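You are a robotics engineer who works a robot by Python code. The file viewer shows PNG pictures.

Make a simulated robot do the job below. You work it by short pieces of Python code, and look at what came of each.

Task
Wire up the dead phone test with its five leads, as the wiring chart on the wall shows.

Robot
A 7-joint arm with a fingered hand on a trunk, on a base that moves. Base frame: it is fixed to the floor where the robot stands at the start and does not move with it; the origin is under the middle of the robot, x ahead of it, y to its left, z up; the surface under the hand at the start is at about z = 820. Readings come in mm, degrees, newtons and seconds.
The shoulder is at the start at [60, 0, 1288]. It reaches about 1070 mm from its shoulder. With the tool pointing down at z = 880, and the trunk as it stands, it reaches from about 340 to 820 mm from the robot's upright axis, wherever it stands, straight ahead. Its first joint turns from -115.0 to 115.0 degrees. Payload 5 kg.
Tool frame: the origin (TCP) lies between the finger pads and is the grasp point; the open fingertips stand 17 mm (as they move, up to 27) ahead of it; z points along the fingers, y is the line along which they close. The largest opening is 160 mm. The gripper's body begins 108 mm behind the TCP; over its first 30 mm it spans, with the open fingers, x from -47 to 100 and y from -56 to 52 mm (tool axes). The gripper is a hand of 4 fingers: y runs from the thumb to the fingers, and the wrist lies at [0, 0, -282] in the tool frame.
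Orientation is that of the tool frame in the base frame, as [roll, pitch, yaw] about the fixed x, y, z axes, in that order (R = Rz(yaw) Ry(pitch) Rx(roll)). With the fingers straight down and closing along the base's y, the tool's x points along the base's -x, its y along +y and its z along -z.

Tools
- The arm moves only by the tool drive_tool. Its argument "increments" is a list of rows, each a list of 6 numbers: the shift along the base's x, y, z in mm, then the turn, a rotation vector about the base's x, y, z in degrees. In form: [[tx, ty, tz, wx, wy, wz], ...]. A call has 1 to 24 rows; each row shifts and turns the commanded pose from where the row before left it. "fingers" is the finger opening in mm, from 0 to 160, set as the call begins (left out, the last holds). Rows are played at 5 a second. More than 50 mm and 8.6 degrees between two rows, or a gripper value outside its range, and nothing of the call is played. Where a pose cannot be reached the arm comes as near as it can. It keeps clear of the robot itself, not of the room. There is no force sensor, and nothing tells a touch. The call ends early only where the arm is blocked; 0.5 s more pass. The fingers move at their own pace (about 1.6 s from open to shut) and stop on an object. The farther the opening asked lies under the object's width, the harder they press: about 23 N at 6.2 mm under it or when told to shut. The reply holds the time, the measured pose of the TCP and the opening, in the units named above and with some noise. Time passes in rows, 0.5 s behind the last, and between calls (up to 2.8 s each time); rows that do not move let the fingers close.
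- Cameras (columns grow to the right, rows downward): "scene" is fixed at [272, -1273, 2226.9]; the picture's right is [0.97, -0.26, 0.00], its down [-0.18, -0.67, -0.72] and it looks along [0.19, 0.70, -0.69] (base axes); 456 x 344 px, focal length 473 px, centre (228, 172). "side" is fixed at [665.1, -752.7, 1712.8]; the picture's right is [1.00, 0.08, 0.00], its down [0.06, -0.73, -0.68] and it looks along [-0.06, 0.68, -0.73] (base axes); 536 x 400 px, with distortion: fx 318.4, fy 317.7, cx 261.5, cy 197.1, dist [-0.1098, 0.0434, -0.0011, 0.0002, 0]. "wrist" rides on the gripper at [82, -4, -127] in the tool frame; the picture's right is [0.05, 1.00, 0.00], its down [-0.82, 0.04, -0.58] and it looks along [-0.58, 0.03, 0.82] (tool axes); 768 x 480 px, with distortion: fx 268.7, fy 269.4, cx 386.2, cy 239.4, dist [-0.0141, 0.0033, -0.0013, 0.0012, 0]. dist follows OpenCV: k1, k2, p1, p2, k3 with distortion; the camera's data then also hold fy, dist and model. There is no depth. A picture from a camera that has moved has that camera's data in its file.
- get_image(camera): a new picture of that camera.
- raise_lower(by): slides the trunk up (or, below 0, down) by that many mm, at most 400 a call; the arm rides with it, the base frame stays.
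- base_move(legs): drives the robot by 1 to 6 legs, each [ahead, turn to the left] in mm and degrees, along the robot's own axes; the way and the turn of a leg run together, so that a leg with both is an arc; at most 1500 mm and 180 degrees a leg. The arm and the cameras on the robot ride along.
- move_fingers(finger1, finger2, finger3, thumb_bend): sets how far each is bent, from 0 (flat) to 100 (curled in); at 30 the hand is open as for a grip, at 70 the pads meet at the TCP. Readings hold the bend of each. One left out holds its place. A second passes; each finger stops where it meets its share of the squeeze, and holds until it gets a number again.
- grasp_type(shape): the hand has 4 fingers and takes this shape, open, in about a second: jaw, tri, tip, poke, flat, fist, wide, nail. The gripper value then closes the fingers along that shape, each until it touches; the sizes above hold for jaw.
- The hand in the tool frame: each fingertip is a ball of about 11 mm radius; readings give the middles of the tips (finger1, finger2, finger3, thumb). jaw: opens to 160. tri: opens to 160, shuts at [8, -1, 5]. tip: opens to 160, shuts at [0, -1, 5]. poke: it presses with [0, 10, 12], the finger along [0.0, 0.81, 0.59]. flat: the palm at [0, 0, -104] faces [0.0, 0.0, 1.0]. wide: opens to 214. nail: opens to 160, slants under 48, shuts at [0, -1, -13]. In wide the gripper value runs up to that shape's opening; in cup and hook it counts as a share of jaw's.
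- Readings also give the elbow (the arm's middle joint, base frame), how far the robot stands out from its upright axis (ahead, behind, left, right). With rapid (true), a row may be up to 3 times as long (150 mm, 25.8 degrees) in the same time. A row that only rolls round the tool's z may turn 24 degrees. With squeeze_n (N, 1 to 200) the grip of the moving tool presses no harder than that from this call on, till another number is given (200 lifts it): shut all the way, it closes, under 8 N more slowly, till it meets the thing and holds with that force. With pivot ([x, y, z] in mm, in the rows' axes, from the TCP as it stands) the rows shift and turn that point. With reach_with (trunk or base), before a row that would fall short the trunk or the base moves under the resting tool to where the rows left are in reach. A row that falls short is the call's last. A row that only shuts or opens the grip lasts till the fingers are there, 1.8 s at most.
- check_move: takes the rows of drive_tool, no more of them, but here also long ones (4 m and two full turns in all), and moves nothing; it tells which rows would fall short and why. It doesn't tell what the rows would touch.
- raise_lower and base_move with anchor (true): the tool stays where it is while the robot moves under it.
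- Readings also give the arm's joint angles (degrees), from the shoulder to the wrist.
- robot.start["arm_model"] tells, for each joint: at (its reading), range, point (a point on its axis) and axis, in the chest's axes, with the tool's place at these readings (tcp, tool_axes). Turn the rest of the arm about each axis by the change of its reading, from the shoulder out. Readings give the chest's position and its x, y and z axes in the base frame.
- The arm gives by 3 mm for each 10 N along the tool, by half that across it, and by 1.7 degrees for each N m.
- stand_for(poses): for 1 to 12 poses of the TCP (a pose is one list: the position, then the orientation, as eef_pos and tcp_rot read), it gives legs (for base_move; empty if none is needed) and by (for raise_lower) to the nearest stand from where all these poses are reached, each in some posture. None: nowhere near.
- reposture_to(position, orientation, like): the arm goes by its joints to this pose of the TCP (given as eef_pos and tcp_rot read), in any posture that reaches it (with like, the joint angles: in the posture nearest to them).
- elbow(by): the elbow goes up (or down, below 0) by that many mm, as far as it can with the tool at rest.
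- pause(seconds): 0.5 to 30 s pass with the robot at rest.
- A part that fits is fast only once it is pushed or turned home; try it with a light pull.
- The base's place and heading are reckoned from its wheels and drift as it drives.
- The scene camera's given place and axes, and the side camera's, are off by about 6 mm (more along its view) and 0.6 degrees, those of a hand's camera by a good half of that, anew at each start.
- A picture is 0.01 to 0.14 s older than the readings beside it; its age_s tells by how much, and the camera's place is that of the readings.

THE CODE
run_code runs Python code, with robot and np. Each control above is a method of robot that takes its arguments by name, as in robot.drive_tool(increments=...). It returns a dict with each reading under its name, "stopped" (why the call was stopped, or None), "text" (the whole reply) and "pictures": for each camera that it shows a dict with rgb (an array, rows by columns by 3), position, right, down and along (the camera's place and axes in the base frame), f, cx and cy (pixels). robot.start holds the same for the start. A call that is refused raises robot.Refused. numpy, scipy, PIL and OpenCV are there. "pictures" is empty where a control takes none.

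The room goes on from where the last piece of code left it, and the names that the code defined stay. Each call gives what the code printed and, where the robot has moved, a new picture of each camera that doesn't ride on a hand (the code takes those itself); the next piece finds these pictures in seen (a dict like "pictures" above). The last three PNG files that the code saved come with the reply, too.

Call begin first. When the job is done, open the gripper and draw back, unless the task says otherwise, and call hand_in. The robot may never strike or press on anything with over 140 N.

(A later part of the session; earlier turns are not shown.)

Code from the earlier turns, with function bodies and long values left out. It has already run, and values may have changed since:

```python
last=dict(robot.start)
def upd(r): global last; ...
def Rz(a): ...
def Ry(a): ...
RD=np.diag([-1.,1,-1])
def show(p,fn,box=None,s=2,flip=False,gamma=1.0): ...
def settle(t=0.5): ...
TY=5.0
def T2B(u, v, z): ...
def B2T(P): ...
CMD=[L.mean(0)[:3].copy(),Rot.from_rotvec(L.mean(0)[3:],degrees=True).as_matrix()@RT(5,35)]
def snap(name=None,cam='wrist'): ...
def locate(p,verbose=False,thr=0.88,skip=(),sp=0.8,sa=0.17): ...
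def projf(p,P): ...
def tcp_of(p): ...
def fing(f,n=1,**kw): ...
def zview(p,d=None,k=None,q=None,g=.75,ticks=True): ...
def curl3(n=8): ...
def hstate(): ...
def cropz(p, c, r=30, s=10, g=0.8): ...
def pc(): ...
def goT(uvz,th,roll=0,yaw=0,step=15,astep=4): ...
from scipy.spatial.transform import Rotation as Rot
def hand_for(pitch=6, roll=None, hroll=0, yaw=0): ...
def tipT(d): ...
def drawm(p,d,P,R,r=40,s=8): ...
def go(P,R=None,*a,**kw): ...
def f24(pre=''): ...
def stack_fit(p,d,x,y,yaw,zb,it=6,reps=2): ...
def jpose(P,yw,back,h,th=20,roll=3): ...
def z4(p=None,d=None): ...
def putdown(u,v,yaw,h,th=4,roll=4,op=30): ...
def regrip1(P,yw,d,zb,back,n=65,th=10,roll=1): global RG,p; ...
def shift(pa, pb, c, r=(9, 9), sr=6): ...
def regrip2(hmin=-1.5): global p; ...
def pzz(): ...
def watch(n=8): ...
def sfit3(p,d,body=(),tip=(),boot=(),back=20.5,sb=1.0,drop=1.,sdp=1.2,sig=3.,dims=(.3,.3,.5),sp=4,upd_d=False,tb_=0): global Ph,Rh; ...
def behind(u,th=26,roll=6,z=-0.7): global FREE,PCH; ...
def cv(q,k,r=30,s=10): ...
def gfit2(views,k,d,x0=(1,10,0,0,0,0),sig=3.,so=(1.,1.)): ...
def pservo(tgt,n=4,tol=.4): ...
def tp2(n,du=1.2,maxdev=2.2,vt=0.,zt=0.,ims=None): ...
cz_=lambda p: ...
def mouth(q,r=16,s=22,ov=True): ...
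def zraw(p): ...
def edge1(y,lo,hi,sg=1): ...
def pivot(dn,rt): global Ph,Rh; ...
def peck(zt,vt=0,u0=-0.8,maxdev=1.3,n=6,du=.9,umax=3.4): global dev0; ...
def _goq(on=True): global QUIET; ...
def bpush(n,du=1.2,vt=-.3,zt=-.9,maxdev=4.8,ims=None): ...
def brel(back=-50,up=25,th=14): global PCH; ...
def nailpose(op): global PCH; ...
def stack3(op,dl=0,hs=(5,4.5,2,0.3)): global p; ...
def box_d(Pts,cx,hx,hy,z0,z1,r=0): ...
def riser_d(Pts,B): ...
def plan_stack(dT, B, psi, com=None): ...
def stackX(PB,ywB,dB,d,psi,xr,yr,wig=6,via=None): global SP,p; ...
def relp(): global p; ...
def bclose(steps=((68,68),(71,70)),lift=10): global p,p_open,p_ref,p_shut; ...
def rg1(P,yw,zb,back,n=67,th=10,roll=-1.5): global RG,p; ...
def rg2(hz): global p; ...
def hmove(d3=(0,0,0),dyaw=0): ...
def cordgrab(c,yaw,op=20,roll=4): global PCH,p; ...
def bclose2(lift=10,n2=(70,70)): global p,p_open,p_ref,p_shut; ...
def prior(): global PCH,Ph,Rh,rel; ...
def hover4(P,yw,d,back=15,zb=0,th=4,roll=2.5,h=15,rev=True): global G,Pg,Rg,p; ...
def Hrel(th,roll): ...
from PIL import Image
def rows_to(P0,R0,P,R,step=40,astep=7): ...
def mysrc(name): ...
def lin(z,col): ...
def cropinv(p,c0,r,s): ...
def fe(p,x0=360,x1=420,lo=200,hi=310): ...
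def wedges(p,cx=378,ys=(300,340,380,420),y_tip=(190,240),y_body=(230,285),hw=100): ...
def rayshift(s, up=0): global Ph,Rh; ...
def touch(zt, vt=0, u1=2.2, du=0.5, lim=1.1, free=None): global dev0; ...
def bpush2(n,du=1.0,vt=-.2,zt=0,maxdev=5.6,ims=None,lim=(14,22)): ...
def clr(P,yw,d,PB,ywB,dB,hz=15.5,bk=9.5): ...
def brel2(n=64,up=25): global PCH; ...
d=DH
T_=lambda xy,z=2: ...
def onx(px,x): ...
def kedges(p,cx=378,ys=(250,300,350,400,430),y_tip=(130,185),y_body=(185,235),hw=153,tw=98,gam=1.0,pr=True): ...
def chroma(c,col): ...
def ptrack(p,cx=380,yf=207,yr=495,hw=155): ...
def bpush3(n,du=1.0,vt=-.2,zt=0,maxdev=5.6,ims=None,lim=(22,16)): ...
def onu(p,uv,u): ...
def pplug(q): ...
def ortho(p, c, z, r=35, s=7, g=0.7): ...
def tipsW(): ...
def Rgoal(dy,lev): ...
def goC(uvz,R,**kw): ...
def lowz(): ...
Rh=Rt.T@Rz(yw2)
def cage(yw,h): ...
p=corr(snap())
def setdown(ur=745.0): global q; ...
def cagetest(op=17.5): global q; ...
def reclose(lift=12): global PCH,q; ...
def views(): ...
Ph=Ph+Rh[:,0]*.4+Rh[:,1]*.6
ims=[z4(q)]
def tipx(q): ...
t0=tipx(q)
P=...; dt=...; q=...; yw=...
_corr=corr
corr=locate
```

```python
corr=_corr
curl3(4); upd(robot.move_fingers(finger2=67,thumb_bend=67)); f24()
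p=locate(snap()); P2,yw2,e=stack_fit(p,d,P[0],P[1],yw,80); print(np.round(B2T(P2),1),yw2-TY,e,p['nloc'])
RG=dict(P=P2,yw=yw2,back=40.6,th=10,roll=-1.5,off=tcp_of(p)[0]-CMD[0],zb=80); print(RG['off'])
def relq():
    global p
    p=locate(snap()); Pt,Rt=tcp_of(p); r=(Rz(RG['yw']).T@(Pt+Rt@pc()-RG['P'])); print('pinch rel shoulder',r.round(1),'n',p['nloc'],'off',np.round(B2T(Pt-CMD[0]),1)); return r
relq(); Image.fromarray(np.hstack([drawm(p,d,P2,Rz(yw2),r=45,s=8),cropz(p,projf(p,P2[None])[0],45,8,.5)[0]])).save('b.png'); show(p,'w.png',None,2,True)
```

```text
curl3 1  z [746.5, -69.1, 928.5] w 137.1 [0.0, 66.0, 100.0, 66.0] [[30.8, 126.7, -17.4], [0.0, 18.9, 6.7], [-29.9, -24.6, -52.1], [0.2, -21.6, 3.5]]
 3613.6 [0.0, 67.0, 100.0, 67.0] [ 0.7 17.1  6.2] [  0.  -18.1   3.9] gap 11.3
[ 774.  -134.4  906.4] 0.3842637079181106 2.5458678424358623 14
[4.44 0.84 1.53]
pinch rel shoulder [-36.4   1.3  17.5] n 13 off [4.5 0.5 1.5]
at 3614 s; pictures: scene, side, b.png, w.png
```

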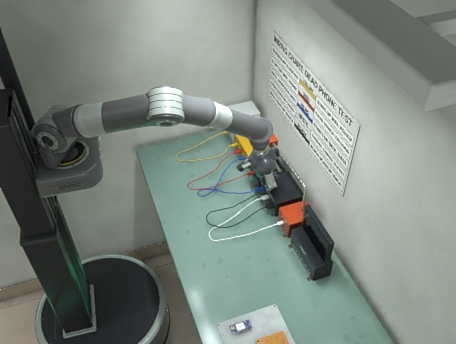

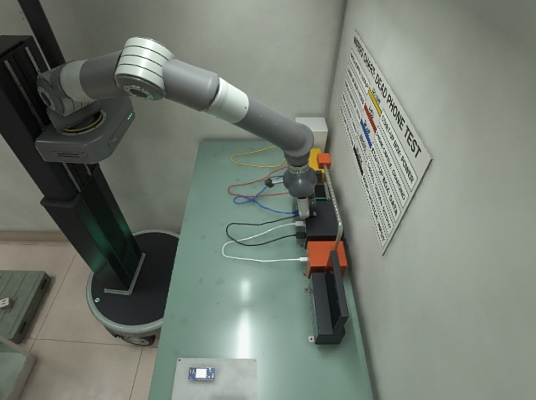

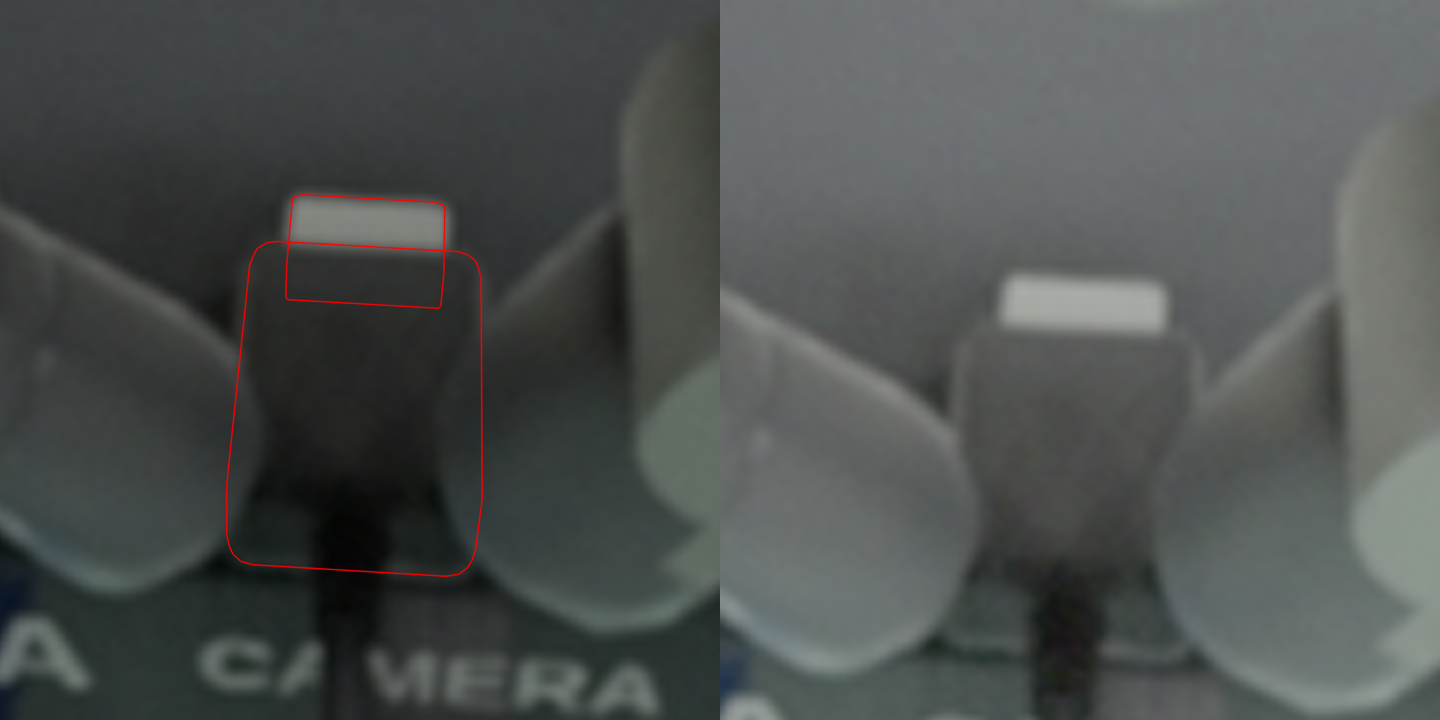

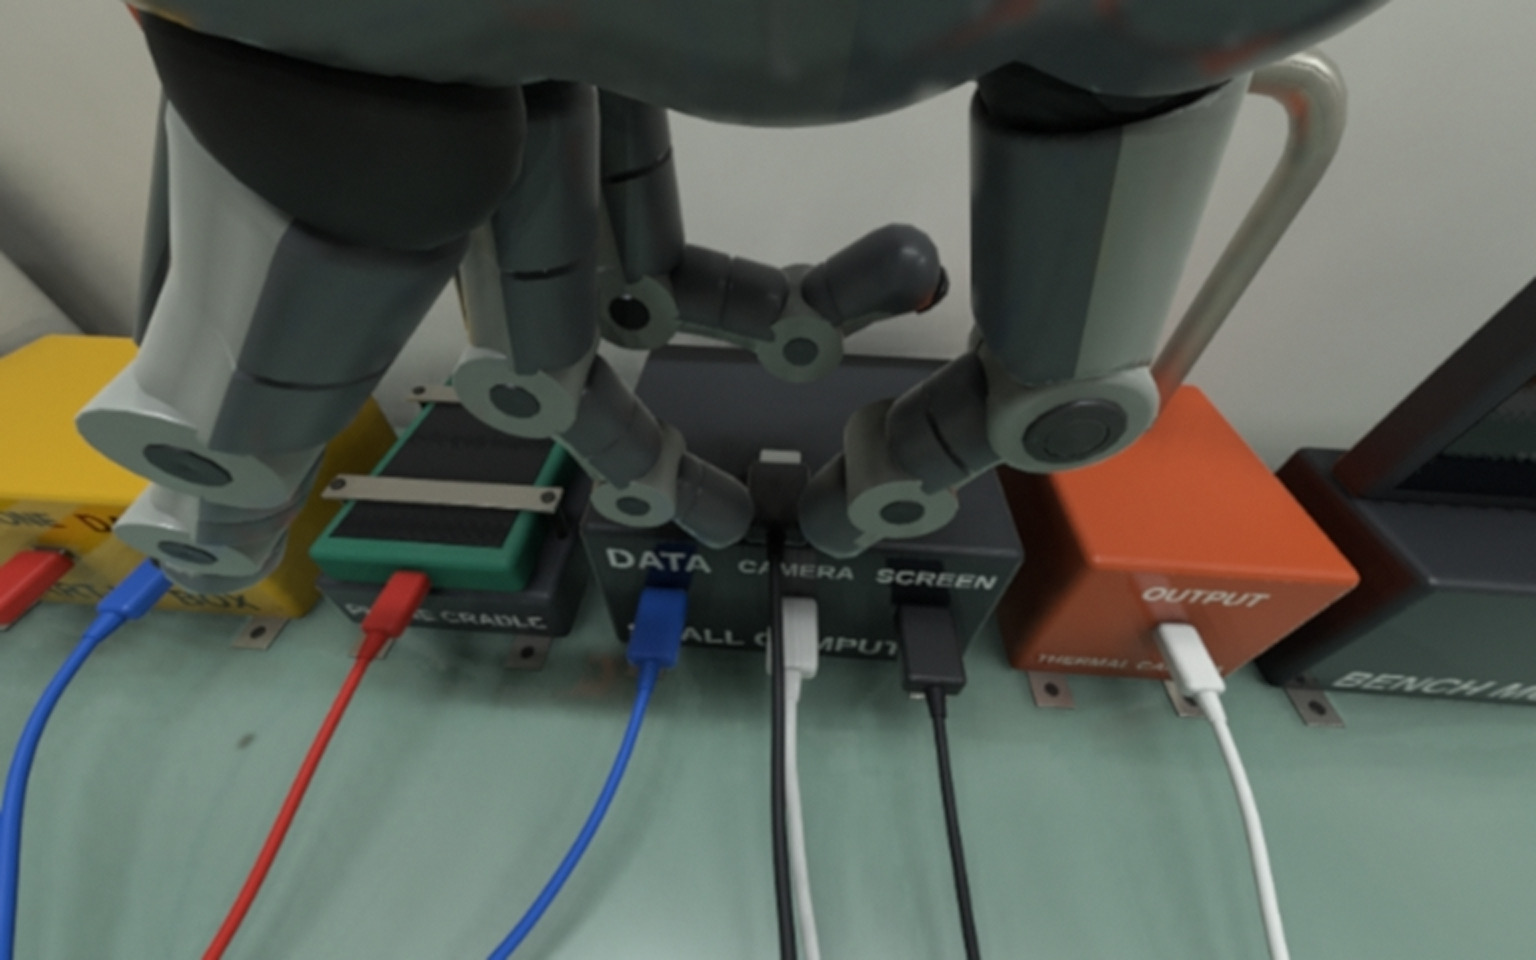

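```python
Rg=jpose(RG['P'],RG['yw']-.5,40,0,10,-1.5)[1]
def servo(t,n=3,tol=(.5,.4,.35),mx=2.5,g=.7):
    for i in range(n):
        r=relq(); e=np.array(t)-r
        if (abs(e)<np.array(tol)).all(): return r
        go(CMD[0]+Rz(RG['yw'])@np.clip(g*e,-mx,mx),Rg,step=1); settle()
    return relq()
r=relq(); go(CMD[0]+Rz(RG['yw'])@(np.array([-44,0,15])-r),Rg,step=3); settle()
r=relq(); go(CMD[0]+Rz(RG['yw'])@(np.array([-44,0,5])-r),Rg,step=2); settle()
r=relq(); go(CMD[0]+Rz(RG['yw'])@(np.array([-43.5,0,1])-r),Rg,step=1); settle()
servo((-42.5,0,0),n=2,tol=(1,.5,.5))
Pt,Rt=tcp_of(p); Rh=Rt.T@Rz(RG['yw']); Ph=Rt.T@(RG['P']-Pt); hstate(); f24()
Image.fromarray(np.hstack([zview(p,g=.5),zview(p,d,g=.5)])).save('a.png')
```

```text
pinch rel shoulder [-36.4   1.3  17.5] n 13 off [4.5 0.5 1.5]
pinch rel shoulder [-44.8  -0.4  15. ] n 11 off [3.7 0.1 1.5]
pinch rel shoulder [-44.8   0.4   4.8] n 10 off [2.9 0.5 1.4]
pinch rel shoulder [-42.8  -0.4   1.4] n 11 off [3.6 0.1 1.7]
pinch rel shoulder [-42.7  -0.5   0.3] n 10 off [ 3.5 -0.2  1.6]
shoulder rel pinch [42.73  0.46 -0.3 ] hand tilt,roll,yaw rel plug [ 9.49 -0.76  0.03]
 3619.7 [0.0, 67.0, 100.0, 67.0] [ 0.7 17.1  6.2] [  0.  -18.1   3.9] gap 11.3
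at 3620 s; pictures: scene, side, a.png
```

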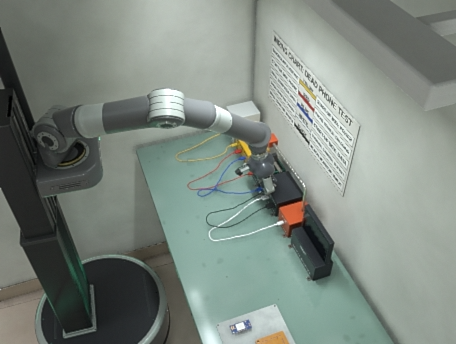

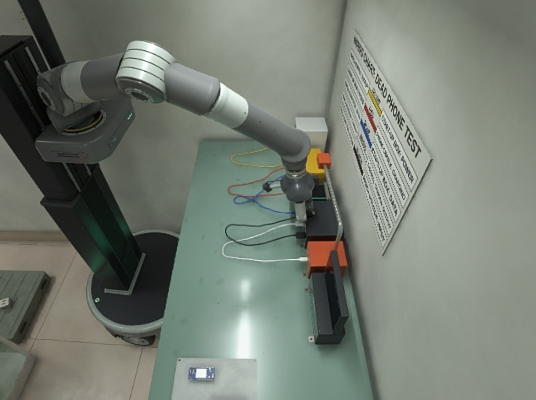

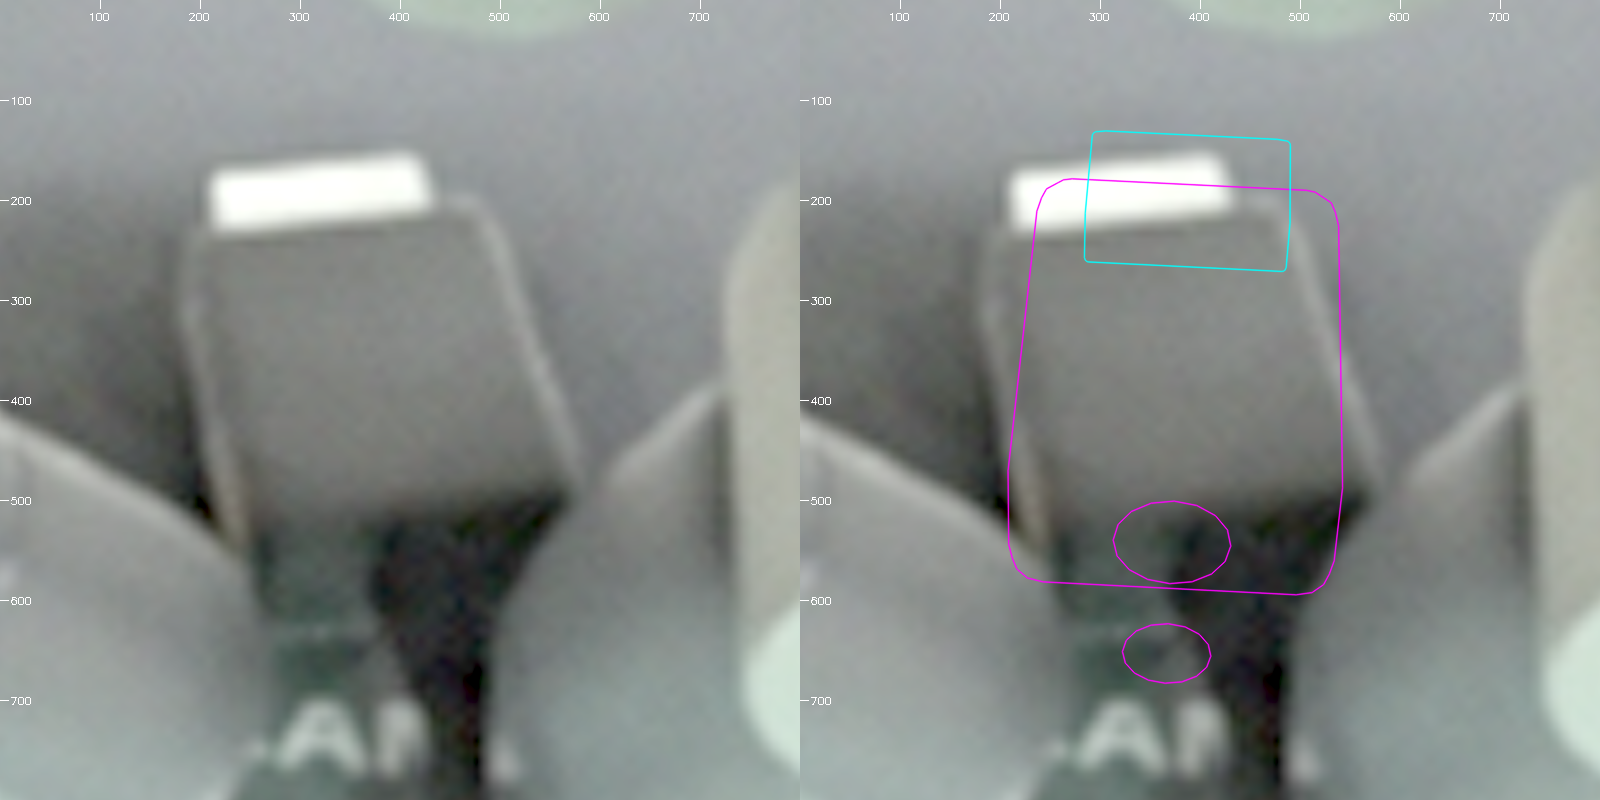

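```python
ims=[z4(p)]
for n in (68,69):
    upd(robot.move_fingers(finger2=n,thumb_bend=n)); f24(str(n)); watch(1); p=locate(snap()); ims.append(z4(p))
p_open=p
P2,yw2,e=stack_fit(p,d,*(RG['P']-Rz(RG['yw'])[:,0]*2.5)[:2],RG['yw']+3,80); Pt,Rt=tcp_of(p); Rh=Rt.T@Rz(yw2); Ph=Rt.T@(P2-Pt); print(np.round(B2T(P2),1),yw2-TY,e); hstate()
Image.fromarray(np.hstack(ims)).save('a.png'); Image.fromarray(np.hstack([zview(p,g=.5),zview(p,d,g=.5)])).save('b.png')
```

```text
68 3621.0 [0.0, 68.0, 100.0, 67.0] [ 0.8 15.7  6. ] [  0.9 -16.6   4.4] gap 8.3
(14.9 6.8|-16.6 4.4) [0.0, 68.0, 100.0, 68.0]
69 3622.5 [0.0, 69.0, 100.0, 69.0] [ 0.1 13.4  7. ] [ -0.2 -15.1   4.1] gap 4.6
(13.4 7.0|-15.1 4.1) [0.0, 69.0, 100.0, 69.0]
[ 773.6 -133.7  906.4] 4.440821705910212 2.0624108454030203
shoulder rel pinch [41.89 -1.44  0.15] hand tilt,roll,yaw rel plug [ 9.51 -0.77 -4.03]
at 3623 s; pictures: scene, side, a.png, b.png
```

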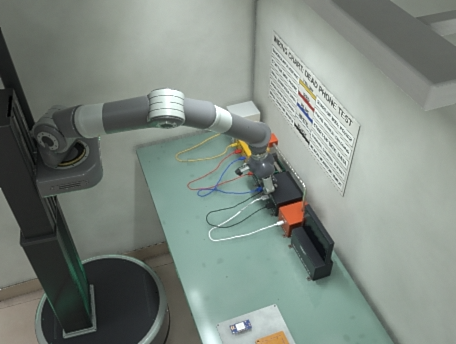

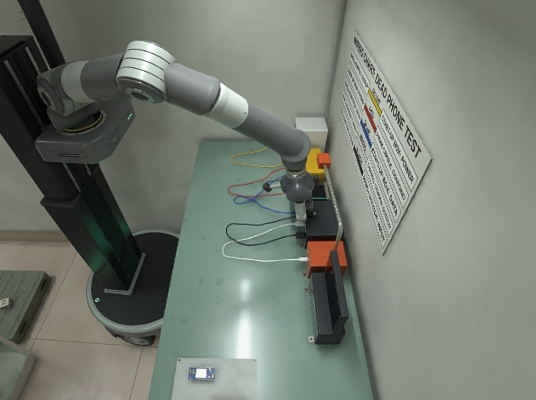

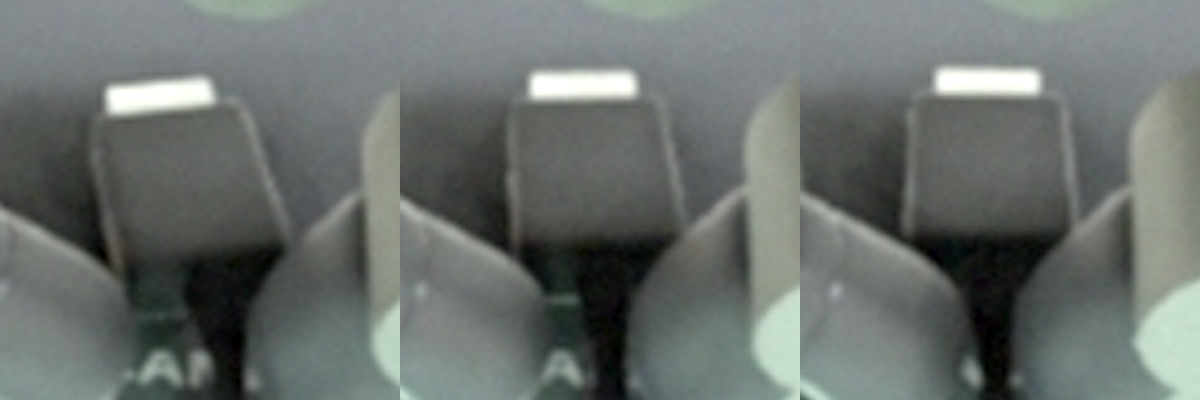

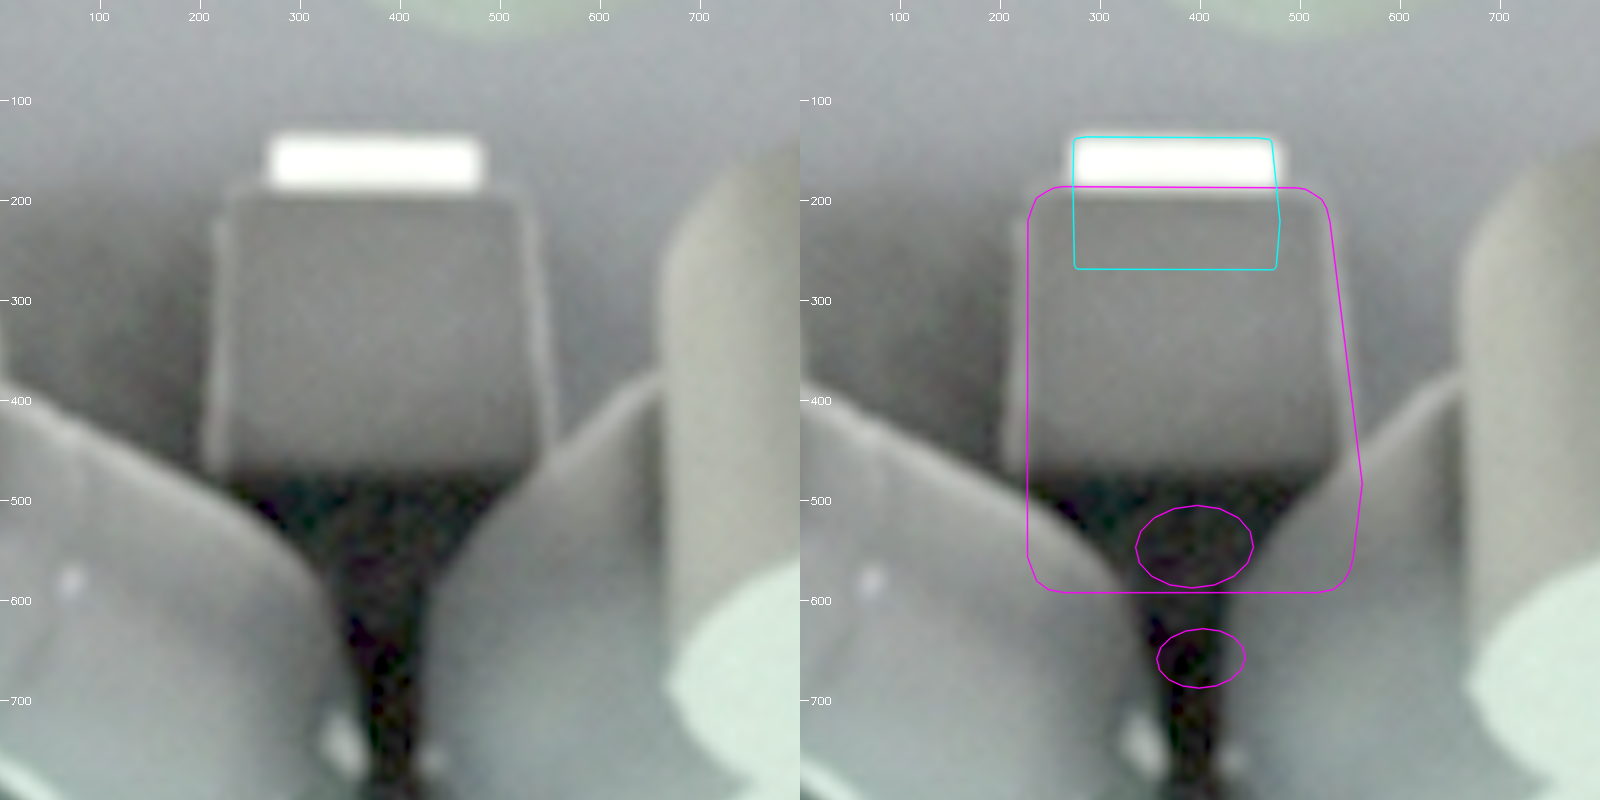

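```python
RhO,PhO=Rh.copy(),Ph.copy(); ims=[z4(p)]
upd(robot.move_fingers(finger2=70,thumb_bend=70)); f24(); watch(5); p_shut=p=locate(snap()); ims.append(z4(p))
if last['bend'][3]>=68:
    go(CMD[0]+[0,0,3],CMD[1],step=.8); settle(2); p=locate(snap()); ims.append(z4(p))
    go(CMD[0]+[0,0,4],CMD[1],step=1); settle(3); p=locate(snap()); ims.append(z4(p)); f24()
Image.fromarray(np.hstack(ims)).save('a.png'); Image.fromarray(np.hstack([zview(p,g=.5),zview(p,d,g=.5)])).save('b.png')
```

```text
3624.1 [0.0, 69.0, 100.0, 70.0] [ 0.1 13.4  7. ] [  0.1 -12.    5.2] gap 1.5
(13.4 7.0|-12.3 4.1) (13.4 7.0|-12.3 4.1) (13.4 7.0|-12.3 4.1) (13.4 7.0|-12.3 4.1) (13.4 7.0|-12.3 4.1) [0.0, 69.0, 100.0, 70.0]
 3633.8 [0.0, 69.0, 100.0, 70.0] [ 0.1 13.4  7. ] [ -0.1 -12.3   4.1] gap 1.9
at 3634 s; pictures: scene, side, a.png, b.png
```

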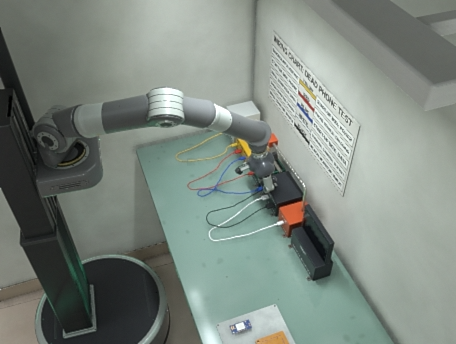

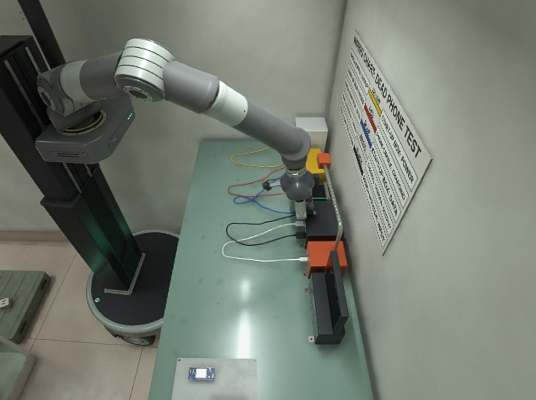

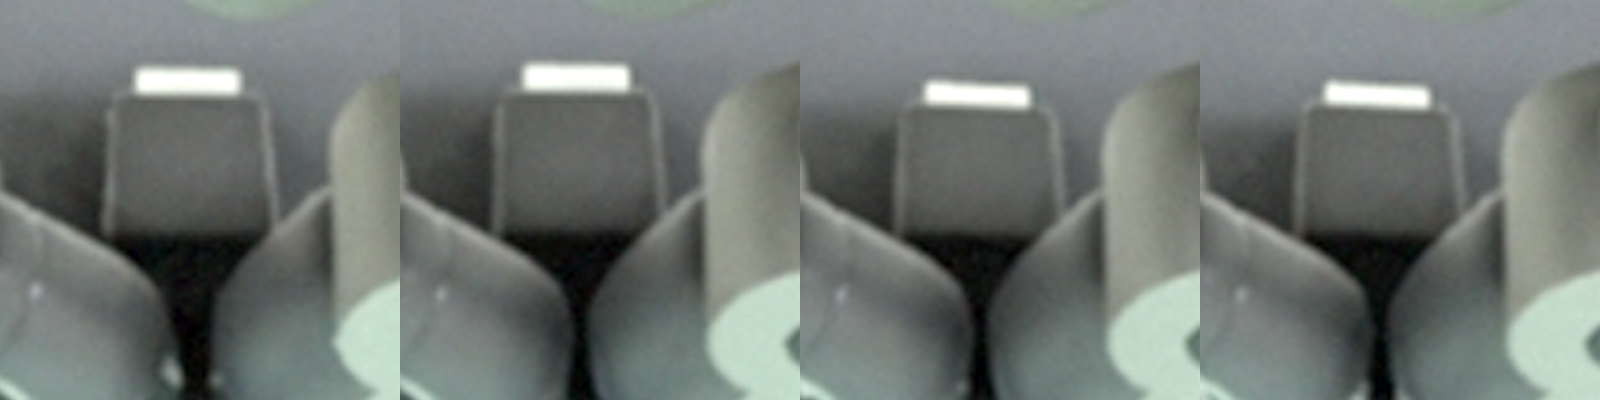

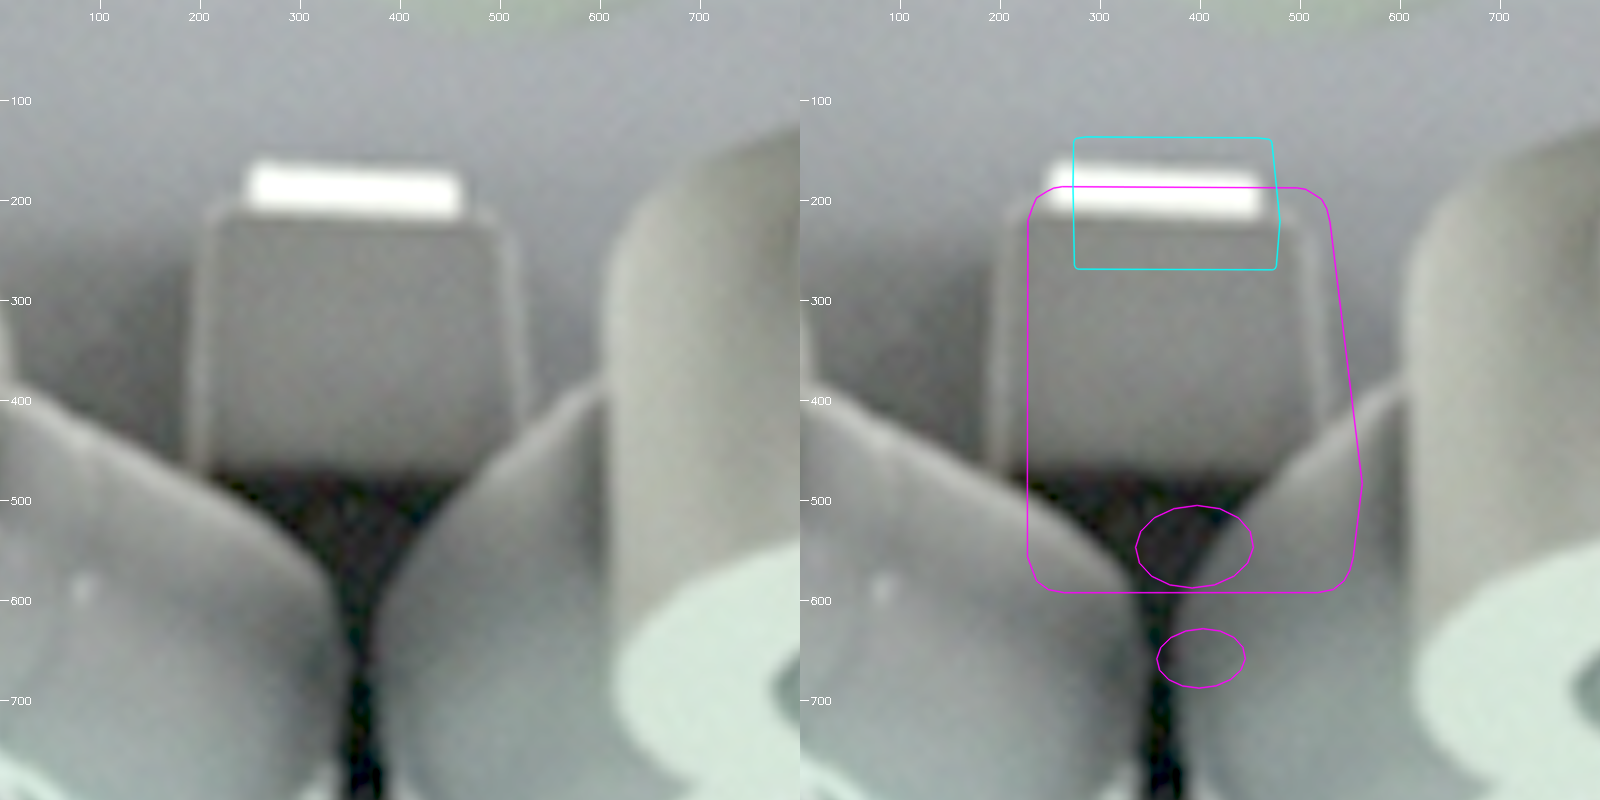

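```python
PCH=pc(); ims=[z4(p)]
goT((726,-135,920),10,-1.5,0,step=2); settle(2); p=locate(snap()); ims.append(z4(p))
for v in (-200,-290):
    goT((724,v,921),10,-1.5,0,step=5); settle(2); p=locate(snap()); ims.append(z4(p)); f24()
Image.fromarray(np.hstack(ims)).save('a.png'); views(); Image.fromarray(zview(p,g=.6)).save('w.png')
```

```text
3642.2 [0.0, 69.0, 100.0, 70.0] [ 0.1 13.4  7. ] [ -0.1 -12.3   4.1] gap 1.9
 3648.2 [0.0, 69.0, 100.0, 70.0] [ 0.1 13.4  7. ] [ -0.1 -12.3   4.1] gap 1.9
at 3648 s; pictures: scene, side, a.png, b.png, w.png
```

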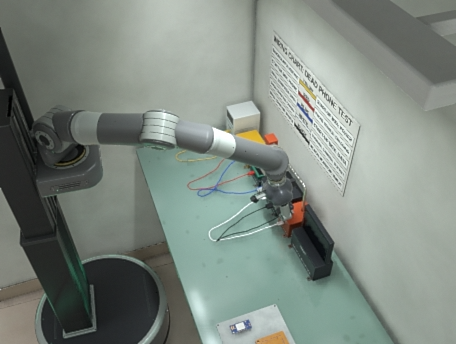

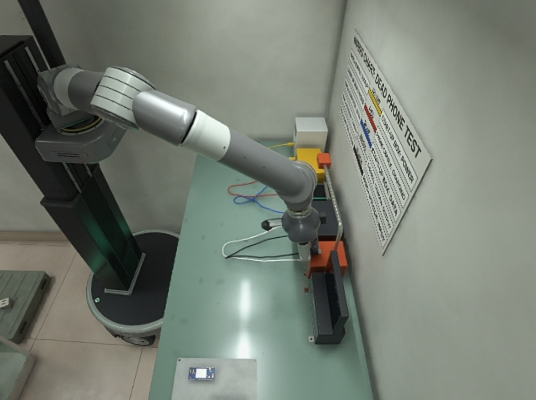

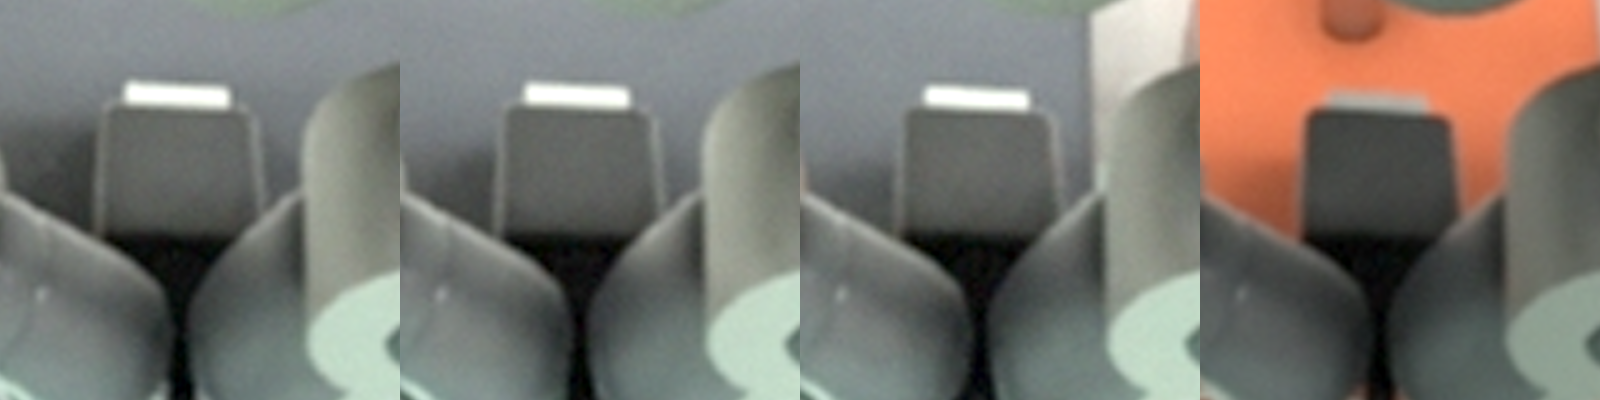

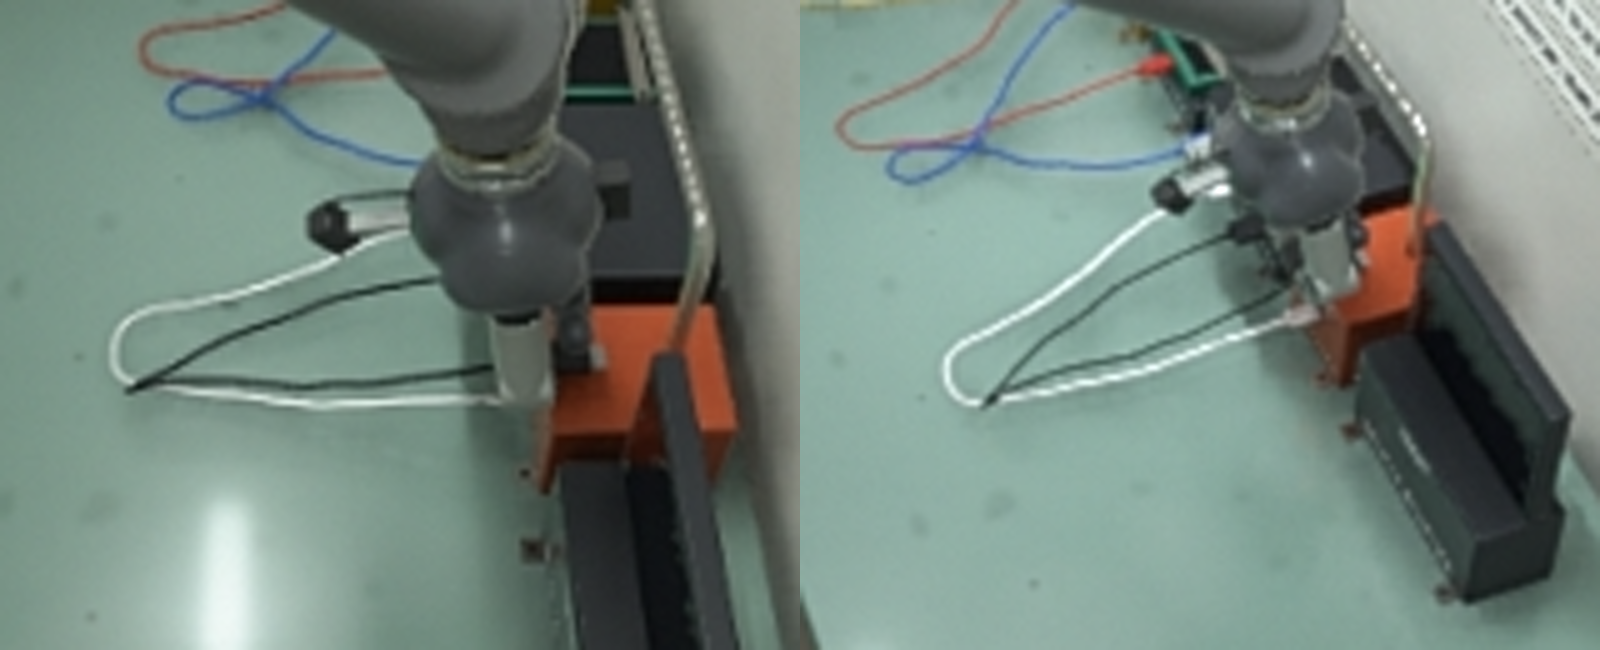

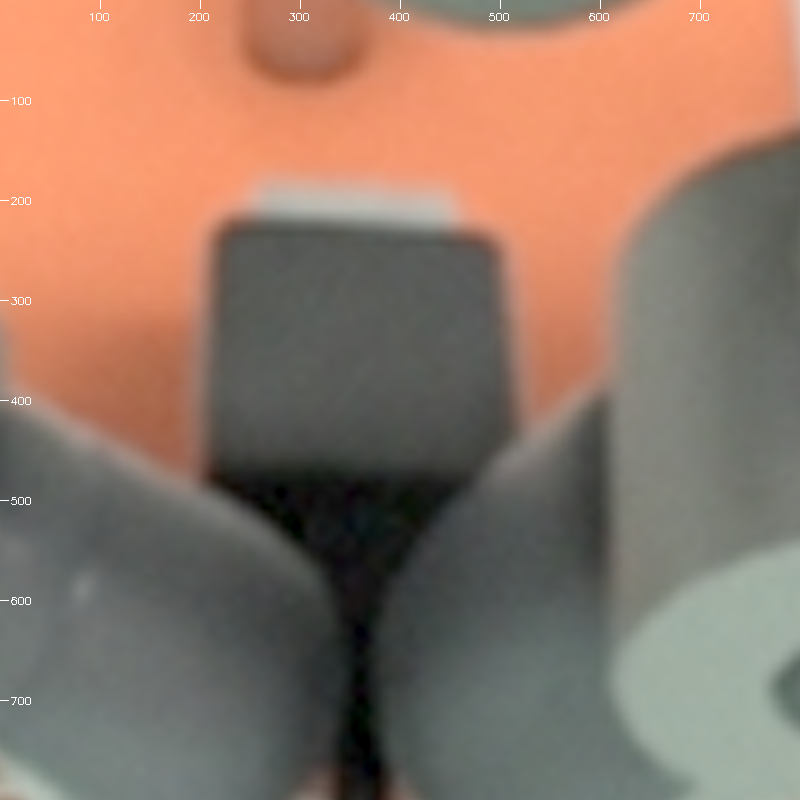

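```python
def btrk(p):
    z=zraw(p); L=z.sum(2); c=z[...,0]-z[...,2]
    return np.round([edge1(L[:,300:420].mean(1),195,290,-1),edge1(L[:,300:420].mean(1),430,520,-1),edge1(L[280:400].mean(0),160,260,-1),edge1(L[280:400].mean(0),460,570,1)],1)
print(btrk(p)); ims=[z4(p)]
upd(robot.move_fingers(finger2=70)); f24(); p=locate(snap()); print(btrk(p)); ims.append(z4(p))
for i in range(2):
    upd(robot.pause(seconds=4)); p=locate(snap()); f24(); print(btrk(p)); ims.append(z4(p))
Image.fromarray(np.hstack(ims)).save('a.png')
```

```text
[220.2 465.3 207.5 510.3]
 3649.0 [0.0, 69.0, 100.0, 70.0] [ 0.1 13.4  7. ] [ -0.1 -12.3   4.1] gap 1.9
[220.3 465.6 207.5 510.1]
 3653.0 [0.0, 69.0, 100.0, 70.0] [ 0.1 13.4  7. ] [ -0.1 -12.3   4.1] gap 1.9
[220.5 465.9 207.4 510.1]
 3657.0 [0.0, 69.0, 100.0, 70.0] [ 0.1 13.4  7. ] [ -0.1 -12.3   4.1] gap 1.9
[220.8 465.6 207.6 510. ]
at 3657 s; pictures: scene, side, a.png
```

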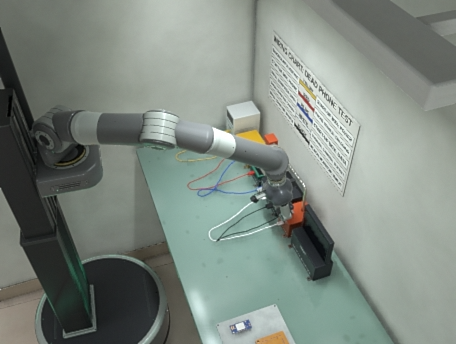

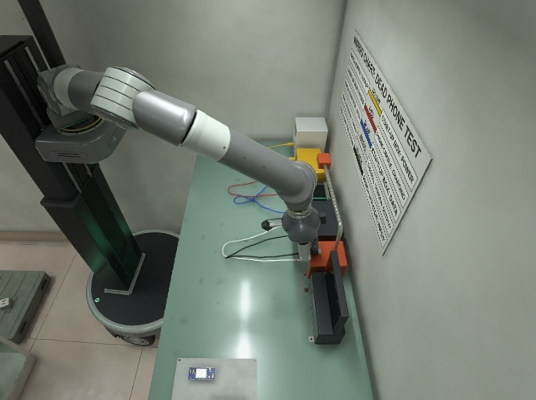

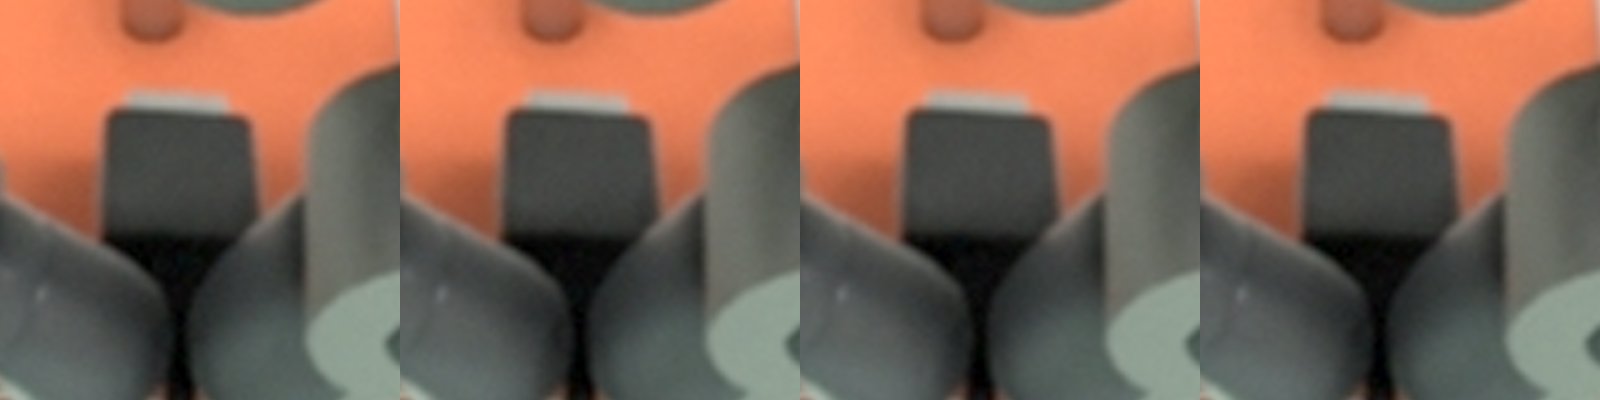

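```python
ims=[z4(p)]
goT((685,-320,922),12,-1.5,0,step=5); goT((640,-410,895),15,-1.5,0,step=6); settle(); p=locate(snap()); ims.append(z4(p))
goT((600,-430,862),16,-1.5,0,step=6); settle(3)
ps=[corr(snap()) for i in range(4)]; p=dict(ps[0]); p['rgb']=np.mean([x['rgb'].astype(float) for x in ps],0).round().astype(np.uint8); p_ref=p; ims.append(z4(p)); print(btrk(p)); f24()
Image.fromarray(np.hstack(ims)).save('a.png'); Image.fromarray(np.hstack([zview(p,g=.6),zview(p,d,g=.6)])).save('b.png')
```

```text
[194.4 466.3 203.8 514. ]
 3669.3 [0.0, 69.0, 100.0, 70.0] [ 0.1 13.4  7. ] [ -0.1 -12.3   4.1] gap 1.9
at 3669 s; pictures: scene, side, a.png, b.png
```

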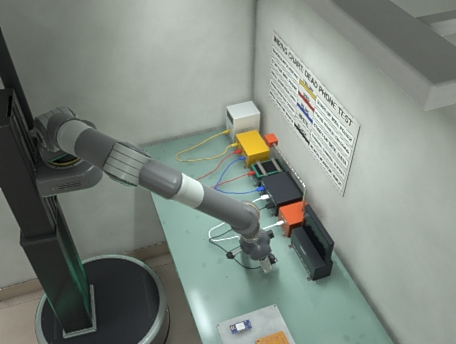

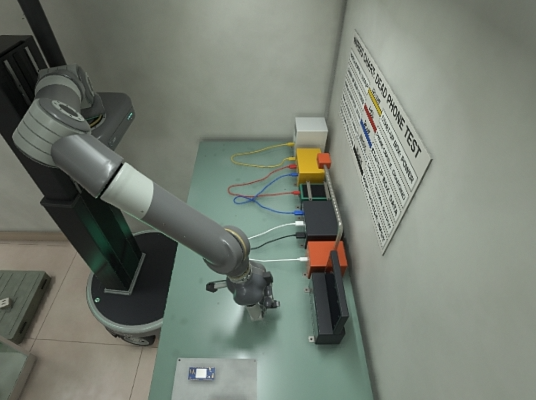

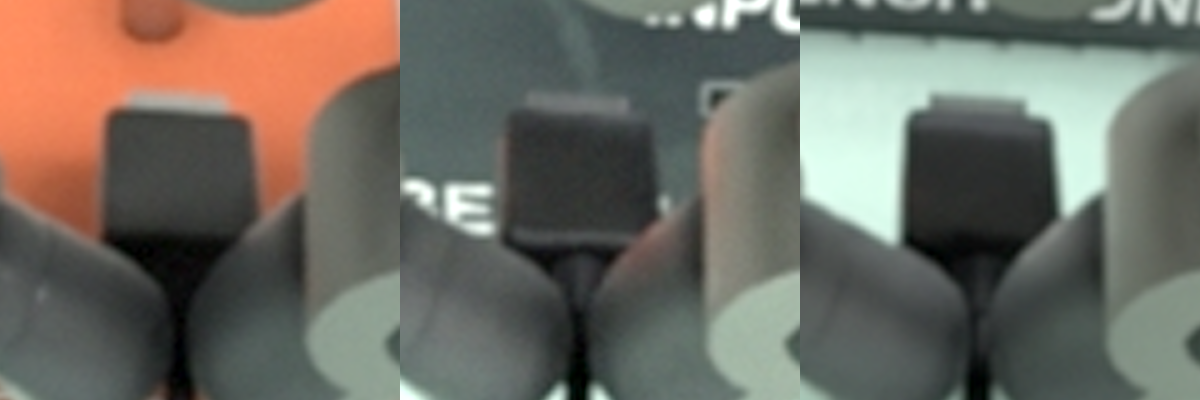

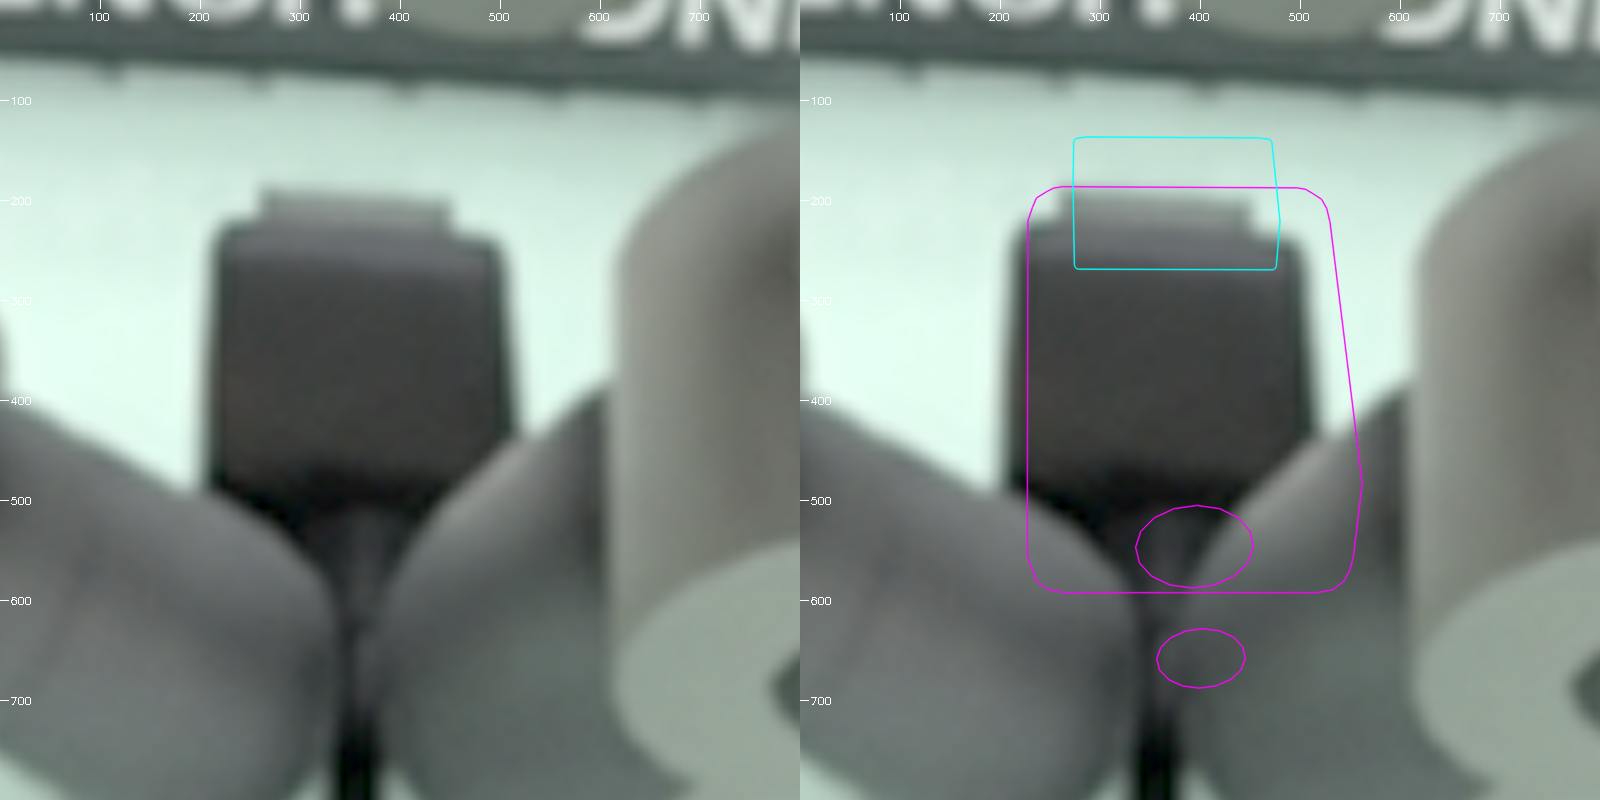

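```python
L_=(np.clip(zraw(p).mean(2),0,255)/255)**2.2; body=[]; tip=[]
for y in (280,330,380,420):
    row=L_[y-10:y+10].mean(0); body+=[(edge1(row,170,250,-1),y),(edge1(row,470,550,1),y)]
for x in (243,470): body.append((x,edge1(L_[:,x-5:x+5].mean(1),195,265,-1)))
for x in (295,355,415): tip.append((x,edge1(L_[:,x-12:x+12].mean(1),165,215,-1)))
tip+=[(edge1(L_[200:208].mean(0),230,290,-1),204),(edge1(L_[212:220].mean(0),425,485,1),216)]
print(np.round(body).tolist(),np.round(tip).tolist())
Rh,Ph=RhO.copy(),PhO.copy()
hg=Ph-Rh[:,0]*38.9; Q=Rh@Rz(-2.5)@Ry(6.3)@Rh.T; Ph=hg+Q@(Ph-hg)+[0,2.2,0]; Rh=Q@Rh; hstate()
sfit3(p,d,body,tip,back=42.0,sb=.7,drop=-.3,sdp=.6,sp=1.5)
print(tipT(d)); Image.fromarray(np.hstack([zview(p,g=.6),zview(p,d,g=.6)])).save('a.png')
RI=hand_for(pitch=0.5,roll=0); print(Rot.from_matrix(Rz(-TY)@RI@RD.T).as_euler('yxz',degrees=True))
```

```text
[[203.0, 280.0], [514.0, 280.0], [199.0, 330.0], [518.0, 330.0], [196.0, 380.0], [523.0, 380.0], [195.0, 420.0], [525.0, 420.0], [243.0, 215.0], [470.0, 229.0]] [[295.0, 188.0], [355.0, 192.0], [415.0, 196.0], [255.0, 204.0], [455.0, 216.0]]
shoulder rel pinch [41.99 -0.51  0.49] hand tilt,roll,yaw rel plug [15.8  -0.59 -1.6 ]
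res [ 0.  2.  2.  1.  1.  2. -0. -1.  2.  1. -1. -1. -2.  2.  1.] sd [0.62 0.1  0.38 1.07 0.68 0.38] dims [20.94, 11.29, 29.8]
shoulder rel pinch [42.04 -0.32  0.88] hand tilt,roll,yaw rel plug [15.88 -3.12 -2.52]
[-49.61   3.44  18.64]
[-16.38  -3.09  -2.55]
at 3669 s; pictures: a.png
```

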